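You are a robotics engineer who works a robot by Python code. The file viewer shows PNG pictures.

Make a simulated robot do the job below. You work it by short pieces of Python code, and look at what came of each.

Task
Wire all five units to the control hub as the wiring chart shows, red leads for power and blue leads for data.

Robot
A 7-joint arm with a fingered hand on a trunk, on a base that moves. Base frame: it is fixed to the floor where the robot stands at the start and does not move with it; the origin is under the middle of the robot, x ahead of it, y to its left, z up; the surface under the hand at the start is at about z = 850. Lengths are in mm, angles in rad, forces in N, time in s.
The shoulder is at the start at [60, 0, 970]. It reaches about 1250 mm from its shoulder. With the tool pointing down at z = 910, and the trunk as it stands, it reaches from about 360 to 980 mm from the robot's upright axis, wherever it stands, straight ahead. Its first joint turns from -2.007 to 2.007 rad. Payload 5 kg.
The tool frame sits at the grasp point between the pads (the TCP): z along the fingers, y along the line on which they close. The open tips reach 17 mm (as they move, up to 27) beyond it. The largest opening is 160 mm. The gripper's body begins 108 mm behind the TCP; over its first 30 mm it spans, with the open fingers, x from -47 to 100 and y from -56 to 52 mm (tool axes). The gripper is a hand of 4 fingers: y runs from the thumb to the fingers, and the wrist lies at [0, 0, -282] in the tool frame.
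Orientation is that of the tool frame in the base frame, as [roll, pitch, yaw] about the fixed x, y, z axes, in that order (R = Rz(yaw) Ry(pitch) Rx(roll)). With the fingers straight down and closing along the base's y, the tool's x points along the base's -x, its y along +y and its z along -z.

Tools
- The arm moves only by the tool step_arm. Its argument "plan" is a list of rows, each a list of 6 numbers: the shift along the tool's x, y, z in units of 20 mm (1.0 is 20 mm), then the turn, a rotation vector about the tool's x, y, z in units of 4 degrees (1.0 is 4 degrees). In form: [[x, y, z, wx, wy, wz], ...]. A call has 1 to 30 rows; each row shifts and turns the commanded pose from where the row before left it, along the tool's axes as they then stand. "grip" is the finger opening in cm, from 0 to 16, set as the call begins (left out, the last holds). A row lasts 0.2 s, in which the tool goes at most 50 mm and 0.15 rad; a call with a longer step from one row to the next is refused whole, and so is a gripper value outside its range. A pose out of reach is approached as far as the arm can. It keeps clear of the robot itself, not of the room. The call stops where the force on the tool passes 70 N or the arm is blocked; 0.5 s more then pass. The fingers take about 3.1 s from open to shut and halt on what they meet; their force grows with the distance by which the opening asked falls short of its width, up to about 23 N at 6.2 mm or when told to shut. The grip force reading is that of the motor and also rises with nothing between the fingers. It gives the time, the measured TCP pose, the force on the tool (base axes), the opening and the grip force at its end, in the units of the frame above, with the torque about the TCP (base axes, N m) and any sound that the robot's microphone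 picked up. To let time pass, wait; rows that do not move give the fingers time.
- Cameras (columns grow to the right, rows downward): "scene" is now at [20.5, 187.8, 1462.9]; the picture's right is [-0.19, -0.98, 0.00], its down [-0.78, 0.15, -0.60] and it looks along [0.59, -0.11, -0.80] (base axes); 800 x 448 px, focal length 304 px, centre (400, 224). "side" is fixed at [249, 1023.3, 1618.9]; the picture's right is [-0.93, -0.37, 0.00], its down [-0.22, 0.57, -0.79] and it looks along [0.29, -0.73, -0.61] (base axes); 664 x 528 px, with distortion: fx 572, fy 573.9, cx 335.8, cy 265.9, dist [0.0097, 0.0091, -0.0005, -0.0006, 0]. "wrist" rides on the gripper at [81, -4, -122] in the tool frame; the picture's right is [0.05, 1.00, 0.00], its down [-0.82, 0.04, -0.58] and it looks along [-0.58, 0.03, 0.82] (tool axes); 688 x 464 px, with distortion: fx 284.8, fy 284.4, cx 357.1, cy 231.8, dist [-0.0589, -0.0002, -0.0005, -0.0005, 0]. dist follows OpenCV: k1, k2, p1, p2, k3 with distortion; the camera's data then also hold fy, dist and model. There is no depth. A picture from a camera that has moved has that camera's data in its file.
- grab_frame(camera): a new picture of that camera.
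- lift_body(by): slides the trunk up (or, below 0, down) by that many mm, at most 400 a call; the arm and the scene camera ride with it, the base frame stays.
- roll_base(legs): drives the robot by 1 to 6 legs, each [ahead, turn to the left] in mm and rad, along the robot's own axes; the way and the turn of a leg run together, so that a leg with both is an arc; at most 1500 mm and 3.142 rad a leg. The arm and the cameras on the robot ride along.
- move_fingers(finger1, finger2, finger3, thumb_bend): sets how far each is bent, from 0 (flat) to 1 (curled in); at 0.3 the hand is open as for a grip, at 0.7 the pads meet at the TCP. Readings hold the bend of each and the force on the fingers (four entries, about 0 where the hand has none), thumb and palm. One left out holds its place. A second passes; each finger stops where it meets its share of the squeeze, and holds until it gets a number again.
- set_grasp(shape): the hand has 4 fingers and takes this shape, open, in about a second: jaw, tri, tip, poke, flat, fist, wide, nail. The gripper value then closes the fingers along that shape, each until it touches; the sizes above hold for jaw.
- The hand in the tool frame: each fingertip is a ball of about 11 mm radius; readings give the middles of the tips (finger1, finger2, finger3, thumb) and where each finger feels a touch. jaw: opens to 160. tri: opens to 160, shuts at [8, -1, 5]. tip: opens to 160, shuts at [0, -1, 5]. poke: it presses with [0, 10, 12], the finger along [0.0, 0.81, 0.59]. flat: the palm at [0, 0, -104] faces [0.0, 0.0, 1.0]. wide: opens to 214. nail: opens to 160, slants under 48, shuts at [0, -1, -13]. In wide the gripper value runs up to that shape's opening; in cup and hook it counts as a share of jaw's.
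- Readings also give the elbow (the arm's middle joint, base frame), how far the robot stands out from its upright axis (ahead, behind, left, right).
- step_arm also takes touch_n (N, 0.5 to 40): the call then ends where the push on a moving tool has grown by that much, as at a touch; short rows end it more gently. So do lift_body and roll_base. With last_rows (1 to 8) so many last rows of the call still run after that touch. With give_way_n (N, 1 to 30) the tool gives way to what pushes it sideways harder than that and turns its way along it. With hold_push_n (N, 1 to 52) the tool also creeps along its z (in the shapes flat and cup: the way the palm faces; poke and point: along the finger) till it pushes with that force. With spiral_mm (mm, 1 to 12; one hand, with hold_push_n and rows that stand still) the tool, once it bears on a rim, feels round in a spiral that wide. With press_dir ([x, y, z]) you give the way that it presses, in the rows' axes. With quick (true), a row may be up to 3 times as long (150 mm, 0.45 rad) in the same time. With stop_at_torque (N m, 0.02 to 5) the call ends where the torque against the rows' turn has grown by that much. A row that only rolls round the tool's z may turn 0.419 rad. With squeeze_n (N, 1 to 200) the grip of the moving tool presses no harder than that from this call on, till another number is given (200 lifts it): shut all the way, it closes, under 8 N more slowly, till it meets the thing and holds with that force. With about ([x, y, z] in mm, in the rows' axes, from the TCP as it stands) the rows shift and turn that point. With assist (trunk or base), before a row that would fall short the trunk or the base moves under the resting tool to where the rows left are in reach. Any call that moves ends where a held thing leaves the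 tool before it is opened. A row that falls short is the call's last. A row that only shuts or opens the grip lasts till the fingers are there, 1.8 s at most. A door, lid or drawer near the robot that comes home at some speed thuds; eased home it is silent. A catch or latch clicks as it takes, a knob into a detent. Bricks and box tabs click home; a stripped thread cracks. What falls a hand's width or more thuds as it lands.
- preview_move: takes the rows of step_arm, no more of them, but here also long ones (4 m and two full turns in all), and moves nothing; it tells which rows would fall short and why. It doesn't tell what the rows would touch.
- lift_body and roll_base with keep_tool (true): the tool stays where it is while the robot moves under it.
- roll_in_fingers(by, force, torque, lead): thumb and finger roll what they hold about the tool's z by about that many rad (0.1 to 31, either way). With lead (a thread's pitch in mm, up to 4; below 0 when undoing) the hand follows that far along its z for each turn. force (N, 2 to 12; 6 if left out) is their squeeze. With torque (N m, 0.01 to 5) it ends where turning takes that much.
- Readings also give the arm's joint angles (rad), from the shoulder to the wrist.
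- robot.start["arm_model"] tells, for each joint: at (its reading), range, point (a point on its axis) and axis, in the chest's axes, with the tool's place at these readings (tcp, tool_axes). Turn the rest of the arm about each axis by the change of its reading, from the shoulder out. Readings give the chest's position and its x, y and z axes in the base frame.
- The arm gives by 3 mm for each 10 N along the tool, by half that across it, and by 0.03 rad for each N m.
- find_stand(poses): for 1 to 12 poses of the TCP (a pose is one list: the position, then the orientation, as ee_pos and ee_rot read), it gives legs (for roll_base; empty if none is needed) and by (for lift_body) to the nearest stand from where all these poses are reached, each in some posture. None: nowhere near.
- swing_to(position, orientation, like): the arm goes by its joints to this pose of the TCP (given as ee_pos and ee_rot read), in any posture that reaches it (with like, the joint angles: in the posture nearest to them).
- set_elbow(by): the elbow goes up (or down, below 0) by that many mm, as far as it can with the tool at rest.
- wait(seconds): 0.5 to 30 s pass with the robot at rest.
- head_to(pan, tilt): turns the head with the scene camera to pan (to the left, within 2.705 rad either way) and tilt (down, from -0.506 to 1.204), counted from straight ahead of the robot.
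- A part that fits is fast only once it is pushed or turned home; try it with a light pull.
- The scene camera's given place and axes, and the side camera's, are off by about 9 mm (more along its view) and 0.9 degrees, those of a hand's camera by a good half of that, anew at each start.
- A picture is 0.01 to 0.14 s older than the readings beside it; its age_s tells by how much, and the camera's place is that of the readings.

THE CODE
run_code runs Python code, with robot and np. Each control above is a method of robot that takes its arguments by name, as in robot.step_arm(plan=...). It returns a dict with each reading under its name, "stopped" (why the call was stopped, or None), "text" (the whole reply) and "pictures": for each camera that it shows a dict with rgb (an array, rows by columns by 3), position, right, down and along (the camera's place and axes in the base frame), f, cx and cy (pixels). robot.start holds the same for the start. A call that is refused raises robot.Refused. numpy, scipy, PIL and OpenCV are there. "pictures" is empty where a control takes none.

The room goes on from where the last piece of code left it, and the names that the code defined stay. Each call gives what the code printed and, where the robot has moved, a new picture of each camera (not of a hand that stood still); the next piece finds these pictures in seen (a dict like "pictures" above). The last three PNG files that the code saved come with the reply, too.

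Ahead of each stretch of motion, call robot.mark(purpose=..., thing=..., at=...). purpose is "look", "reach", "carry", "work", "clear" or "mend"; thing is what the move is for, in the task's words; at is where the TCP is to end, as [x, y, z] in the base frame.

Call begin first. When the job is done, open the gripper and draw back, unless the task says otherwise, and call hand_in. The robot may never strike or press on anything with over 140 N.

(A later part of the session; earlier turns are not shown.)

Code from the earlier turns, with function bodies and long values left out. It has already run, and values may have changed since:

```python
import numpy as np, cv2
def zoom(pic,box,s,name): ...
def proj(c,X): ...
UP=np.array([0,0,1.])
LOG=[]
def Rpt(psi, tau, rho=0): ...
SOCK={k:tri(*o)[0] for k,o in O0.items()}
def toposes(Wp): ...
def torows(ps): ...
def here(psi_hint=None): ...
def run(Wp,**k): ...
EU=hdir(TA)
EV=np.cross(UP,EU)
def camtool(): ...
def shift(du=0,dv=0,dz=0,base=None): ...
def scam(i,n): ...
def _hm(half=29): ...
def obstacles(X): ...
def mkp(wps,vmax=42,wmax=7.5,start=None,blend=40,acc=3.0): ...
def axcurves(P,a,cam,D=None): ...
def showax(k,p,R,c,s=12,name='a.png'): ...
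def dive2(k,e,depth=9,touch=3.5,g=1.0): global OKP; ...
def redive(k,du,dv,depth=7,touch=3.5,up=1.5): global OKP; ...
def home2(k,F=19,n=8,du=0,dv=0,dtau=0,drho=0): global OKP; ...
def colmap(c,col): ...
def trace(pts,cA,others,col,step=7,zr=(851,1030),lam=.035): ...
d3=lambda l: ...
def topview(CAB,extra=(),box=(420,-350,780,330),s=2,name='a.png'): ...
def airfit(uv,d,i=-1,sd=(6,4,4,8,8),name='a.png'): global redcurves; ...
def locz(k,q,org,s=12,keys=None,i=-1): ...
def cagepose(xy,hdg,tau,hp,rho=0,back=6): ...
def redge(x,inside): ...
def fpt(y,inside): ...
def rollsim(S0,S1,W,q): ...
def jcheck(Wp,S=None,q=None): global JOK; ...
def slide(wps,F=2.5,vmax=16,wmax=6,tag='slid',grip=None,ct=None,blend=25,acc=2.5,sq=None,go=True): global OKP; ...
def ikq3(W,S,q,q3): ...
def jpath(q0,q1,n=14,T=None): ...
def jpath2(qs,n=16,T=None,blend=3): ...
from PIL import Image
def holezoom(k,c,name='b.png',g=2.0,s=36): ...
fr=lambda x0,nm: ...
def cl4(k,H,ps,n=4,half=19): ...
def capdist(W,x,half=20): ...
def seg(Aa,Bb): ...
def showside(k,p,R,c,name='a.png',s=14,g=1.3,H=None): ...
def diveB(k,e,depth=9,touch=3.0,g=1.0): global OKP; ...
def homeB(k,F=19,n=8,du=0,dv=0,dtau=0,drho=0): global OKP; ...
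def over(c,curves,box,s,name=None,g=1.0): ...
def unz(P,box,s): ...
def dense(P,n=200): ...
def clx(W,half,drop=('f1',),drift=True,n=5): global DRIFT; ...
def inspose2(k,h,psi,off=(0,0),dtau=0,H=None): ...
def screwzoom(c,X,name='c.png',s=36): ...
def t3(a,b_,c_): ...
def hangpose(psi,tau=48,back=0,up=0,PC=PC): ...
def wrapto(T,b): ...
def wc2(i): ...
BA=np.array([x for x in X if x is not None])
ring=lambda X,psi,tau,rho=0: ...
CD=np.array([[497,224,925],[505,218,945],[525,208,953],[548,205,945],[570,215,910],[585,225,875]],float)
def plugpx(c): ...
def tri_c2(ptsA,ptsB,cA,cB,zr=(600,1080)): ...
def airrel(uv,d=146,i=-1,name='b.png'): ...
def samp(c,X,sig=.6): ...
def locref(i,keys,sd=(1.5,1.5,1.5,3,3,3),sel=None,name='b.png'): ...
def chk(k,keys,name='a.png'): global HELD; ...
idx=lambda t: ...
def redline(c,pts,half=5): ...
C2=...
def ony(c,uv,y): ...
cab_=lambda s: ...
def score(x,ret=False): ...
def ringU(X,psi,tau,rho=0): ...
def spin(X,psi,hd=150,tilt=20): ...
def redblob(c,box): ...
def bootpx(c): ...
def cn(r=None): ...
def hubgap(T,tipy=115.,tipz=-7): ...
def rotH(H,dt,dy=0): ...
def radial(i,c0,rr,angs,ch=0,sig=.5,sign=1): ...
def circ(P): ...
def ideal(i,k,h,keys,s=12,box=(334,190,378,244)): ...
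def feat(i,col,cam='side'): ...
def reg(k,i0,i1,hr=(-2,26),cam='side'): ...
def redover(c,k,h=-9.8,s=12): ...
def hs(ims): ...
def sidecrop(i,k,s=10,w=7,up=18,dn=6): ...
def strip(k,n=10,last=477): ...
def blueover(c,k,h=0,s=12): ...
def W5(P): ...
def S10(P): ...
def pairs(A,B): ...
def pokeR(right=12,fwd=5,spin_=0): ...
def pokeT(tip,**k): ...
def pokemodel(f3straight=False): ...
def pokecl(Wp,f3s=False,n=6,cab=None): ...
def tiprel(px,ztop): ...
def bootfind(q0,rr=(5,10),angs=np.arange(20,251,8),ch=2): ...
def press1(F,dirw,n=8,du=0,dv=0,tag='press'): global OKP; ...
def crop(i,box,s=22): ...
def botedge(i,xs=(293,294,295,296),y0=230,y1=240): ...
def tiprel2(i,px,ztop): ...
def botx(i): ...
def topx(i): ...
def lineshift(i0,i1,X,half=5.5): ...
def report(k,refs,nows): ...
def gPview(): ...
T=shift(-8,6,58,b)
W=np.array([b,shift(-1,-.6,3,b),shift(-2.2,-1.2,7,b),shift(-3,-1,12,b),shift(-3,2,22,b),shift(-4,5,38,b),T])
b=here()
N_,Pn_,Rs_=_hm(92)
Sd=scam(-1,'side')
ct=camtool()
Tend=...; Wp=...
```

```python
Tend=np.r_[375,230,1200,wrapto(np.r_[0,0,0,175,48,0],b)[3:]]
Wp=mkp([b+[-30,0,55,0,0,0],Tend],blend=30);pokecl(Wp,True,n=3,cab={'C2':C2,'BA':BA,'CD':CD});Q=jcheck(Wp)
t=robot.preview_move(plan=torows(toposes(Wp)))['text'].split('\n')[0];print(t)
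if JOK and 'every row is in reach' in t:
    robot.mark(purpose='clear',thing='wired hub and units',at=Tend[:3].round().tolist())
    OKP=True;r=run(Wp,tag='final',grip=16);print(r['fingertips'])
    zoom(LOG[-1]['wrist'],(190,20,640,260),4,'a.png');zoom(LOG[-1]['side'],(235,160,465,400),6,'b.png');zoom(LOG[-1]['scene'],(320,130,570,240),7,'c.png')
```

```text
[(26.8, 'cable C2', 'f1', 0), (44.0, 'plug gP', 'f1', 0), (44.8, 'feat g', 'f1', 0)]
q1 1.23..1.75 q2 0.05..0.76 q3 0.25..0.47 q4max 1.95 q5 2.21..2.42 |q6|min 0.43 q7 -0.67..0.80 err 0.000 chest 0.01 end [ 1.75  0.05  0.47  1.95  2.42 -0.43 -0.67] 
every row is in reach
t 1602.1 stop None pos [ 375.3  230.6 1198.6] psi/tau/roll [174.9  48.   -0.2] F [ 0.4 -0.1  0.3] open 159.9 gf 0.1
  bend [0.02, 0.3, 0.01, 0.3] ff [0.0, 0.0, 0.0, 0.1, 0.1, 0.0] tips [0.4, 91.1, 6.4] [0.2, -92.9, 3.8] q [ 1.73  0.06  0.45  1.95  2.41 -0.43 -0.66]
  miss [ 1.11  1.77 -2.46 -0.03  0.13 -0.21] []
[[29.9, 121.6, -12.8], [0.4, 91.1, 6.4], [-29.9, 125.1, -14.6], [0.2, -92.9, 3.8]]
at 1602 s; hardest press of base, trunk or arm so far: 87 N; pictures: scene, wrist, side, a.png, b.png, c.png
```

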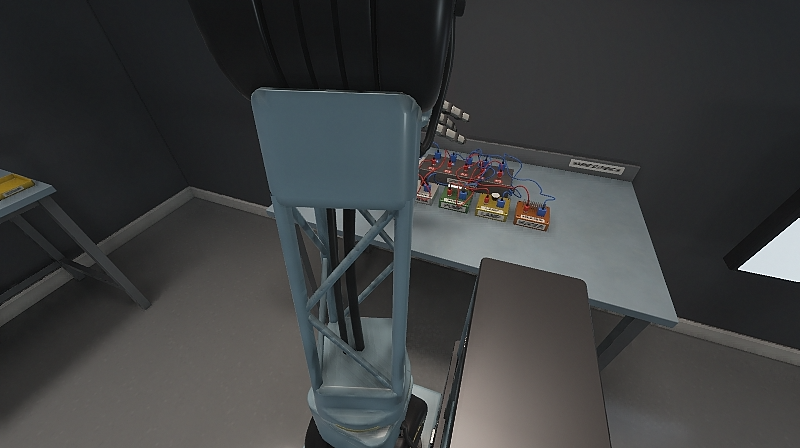

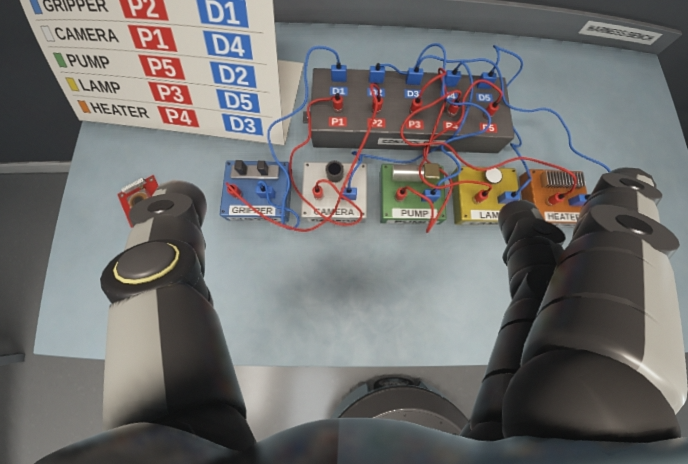

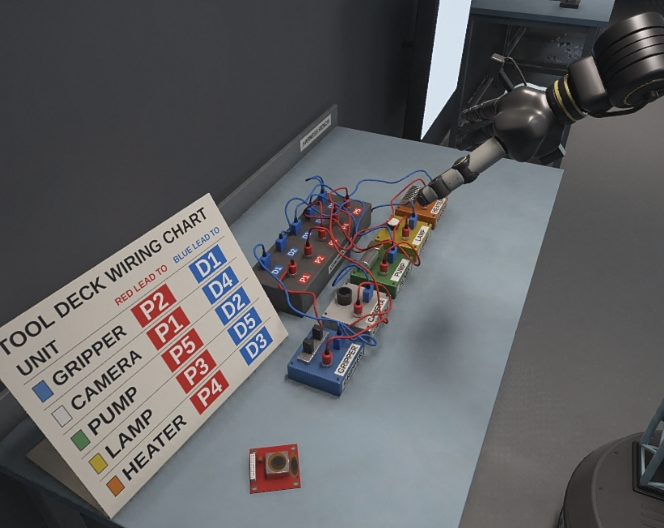

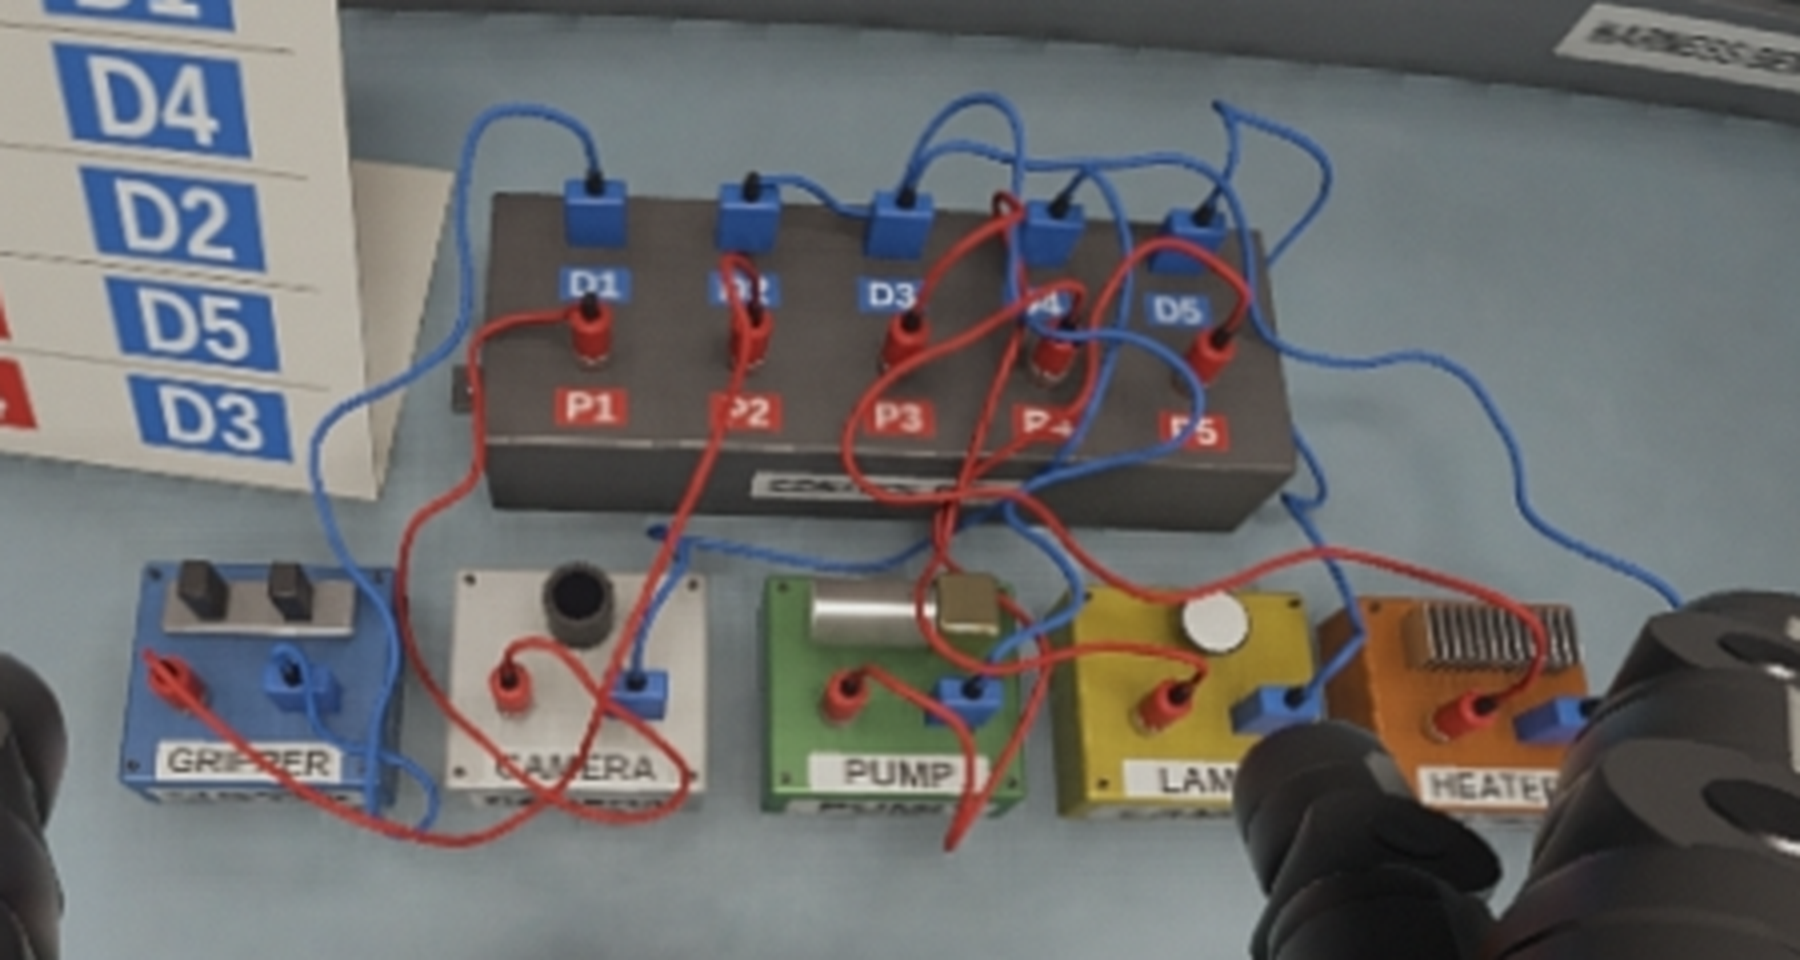

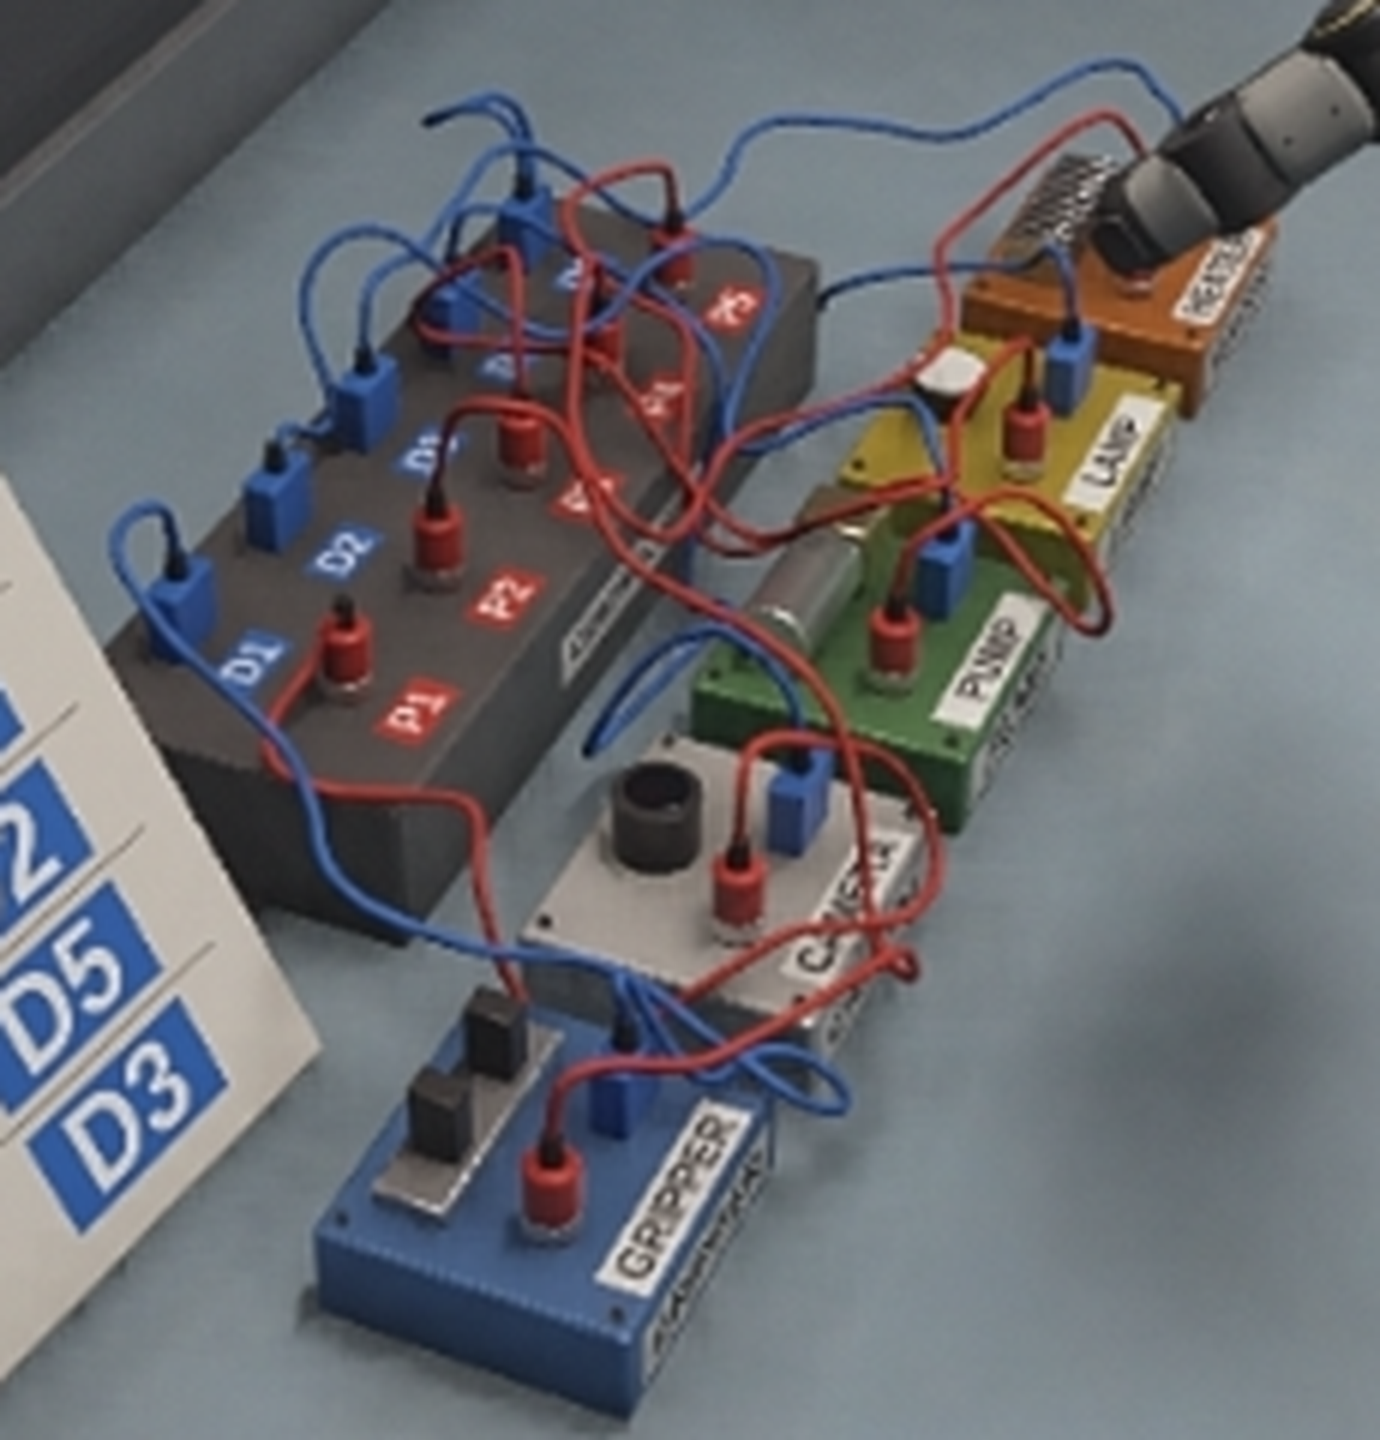

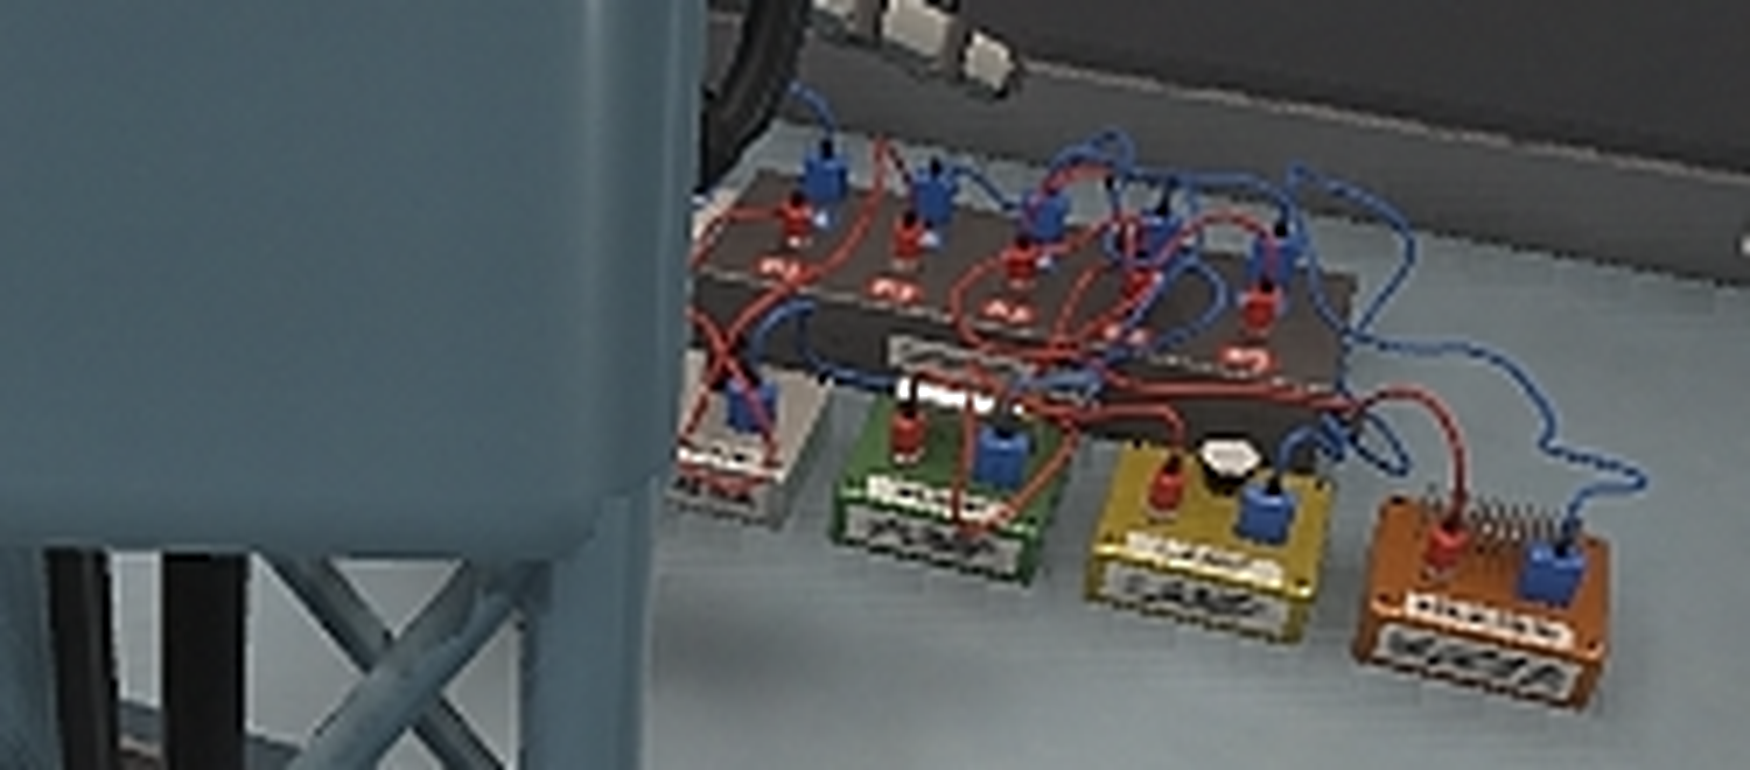

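```python
n=len(LOG)-1
for k,refs in {'D3':[127,222,224],'D2':[239,249],'D1':[272,291],'D5':[74,75],'cD':[160,170],'gD':[285,312],'pD':[212],'lD':[49,167],'gP':[379,391,399],'cP':[399,410],'pP':[310,371],'lP':[149,371],'P3':[362,373],'P2':[439,454],'P1':[490]}.items():
    report(k,[i for i in refs if 'side' in LOG[i]],[n])
print('D3',botedge(n)[1],botx(n)[1])
a0=robot.start['pictures']['side']['rgb'];a1=LOG[n]['side']['rgb']
Image.fromarray(np.hstack([a0[120:528,0:580],a1[120:528,0:580]])).resize((1740,612),Image.LANCZOS).save('a.png')
zoom(LOG[n]['wrist'],(400,85,530,240),9,'b.png')
```

```text
D3 botL 0.1(0.08) botF 0.1(0.08) topL 0.3(0.10) boot 2.1(0.89) topR 0.0(0.21)
D2 botL 0.5(0.09) botF -0.2(0.13) topL 0.2(0.10) boot 3.8(1.24) topR -0.3(0.56)
D1 botL -0.1(0.04) botF -2.0(0.21) topL 0.2(0.18) boot 0.3(0.20) topR -0.3(0.13)
D5 botL 1.7(0.66) botF 0.7(0.15) topL -0.1(0.13) boot 0.1(0.10) topR 1.3(0.46)
cD botL -0.2(0.15) botF 0.8(0.19) topL -0.1(0.15) boot 0.0(0.04) topR 2.2(0.62)
gD botL -0.1(0.05) botF -0.5(0.10) topL 1.0(0.38) boot 0.2(0.28) topR 3.9(1.22)
pD botL -0.3(0.10) botF 0.1(0.11) topL 0.0(0.15) boot -1.0(0.42) topR -0.5(0.57)
lD botL -0.1(0.06) botF 0.0(0.05) topL -0.0(0.03) boot -0.0(0.02) topR -0.3(0.09)
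gP ring 0.0(0.07) top 0.0(0.07) boot 0.0(0.04)
cP ring 1.0(0.18) top 0.2(0.09) boot 0.2(0.07)
pP ring 0.0(0.02) top 0.0(0.05) boot 0.0(0.03)
lP ring 0.0(0.03) top 0.0(0.04) boot 0.1(0.07)
P3 ring 0.0(0.05) top -0.0(0.43) boot -1.4(0.89)
P2 ring 0.0(0.04) top -0.1(0.10) boot -0.2(0.05)
P1 ring 0.0(0.16) top 0.3(0.22) boot 0.2(0.12)
D3 234.47 232.24
at 1602 s; hardest press of base, trunk or arm so far: 87 N; pictures: a.png, b.png
```

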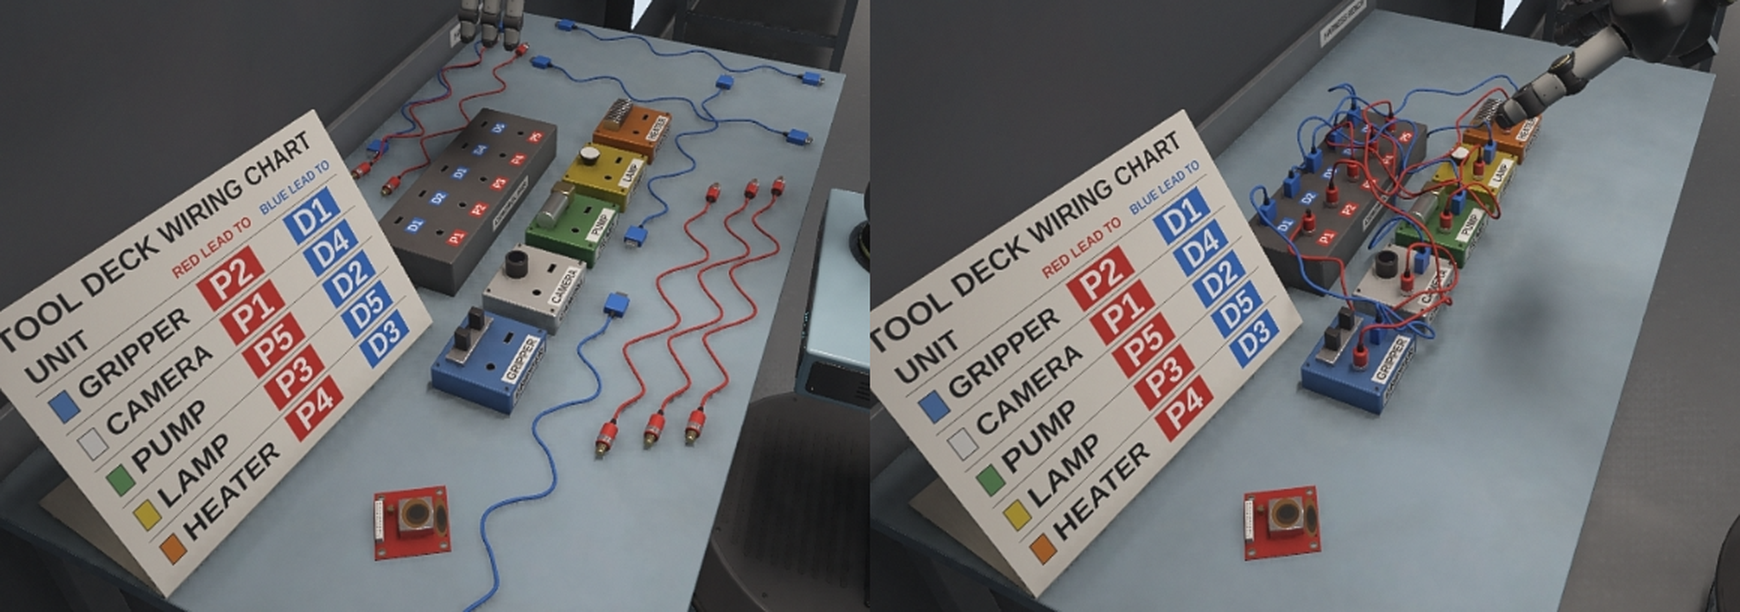

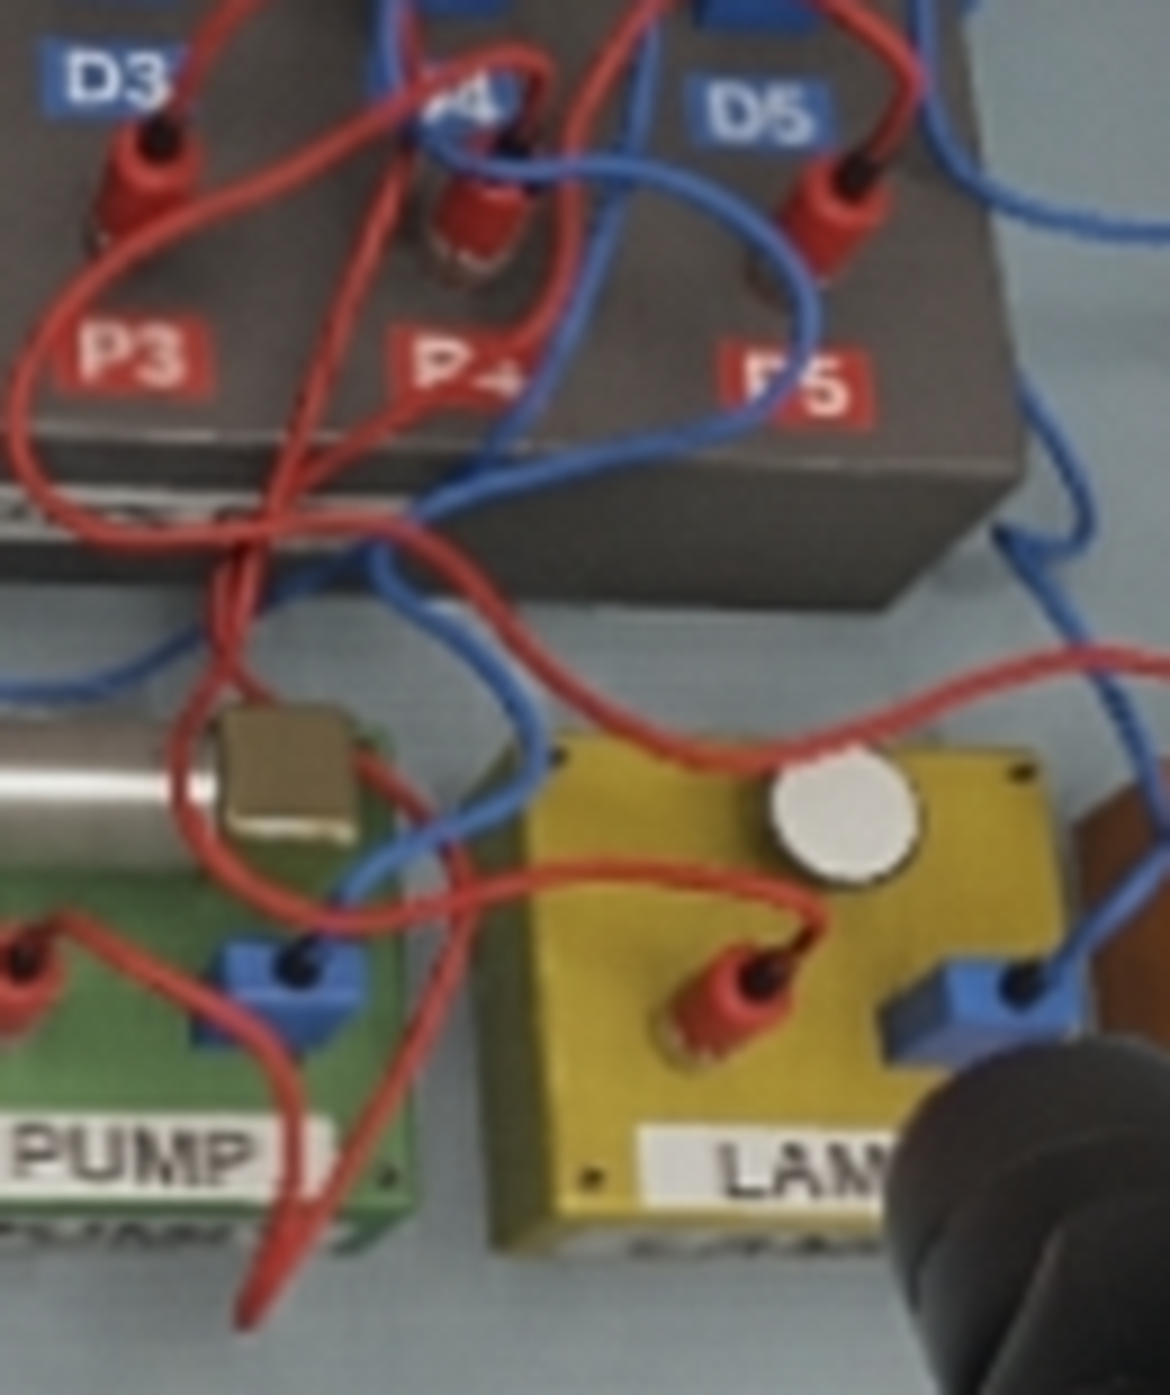

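Request:
hand_in()

```text
Handed in.
```

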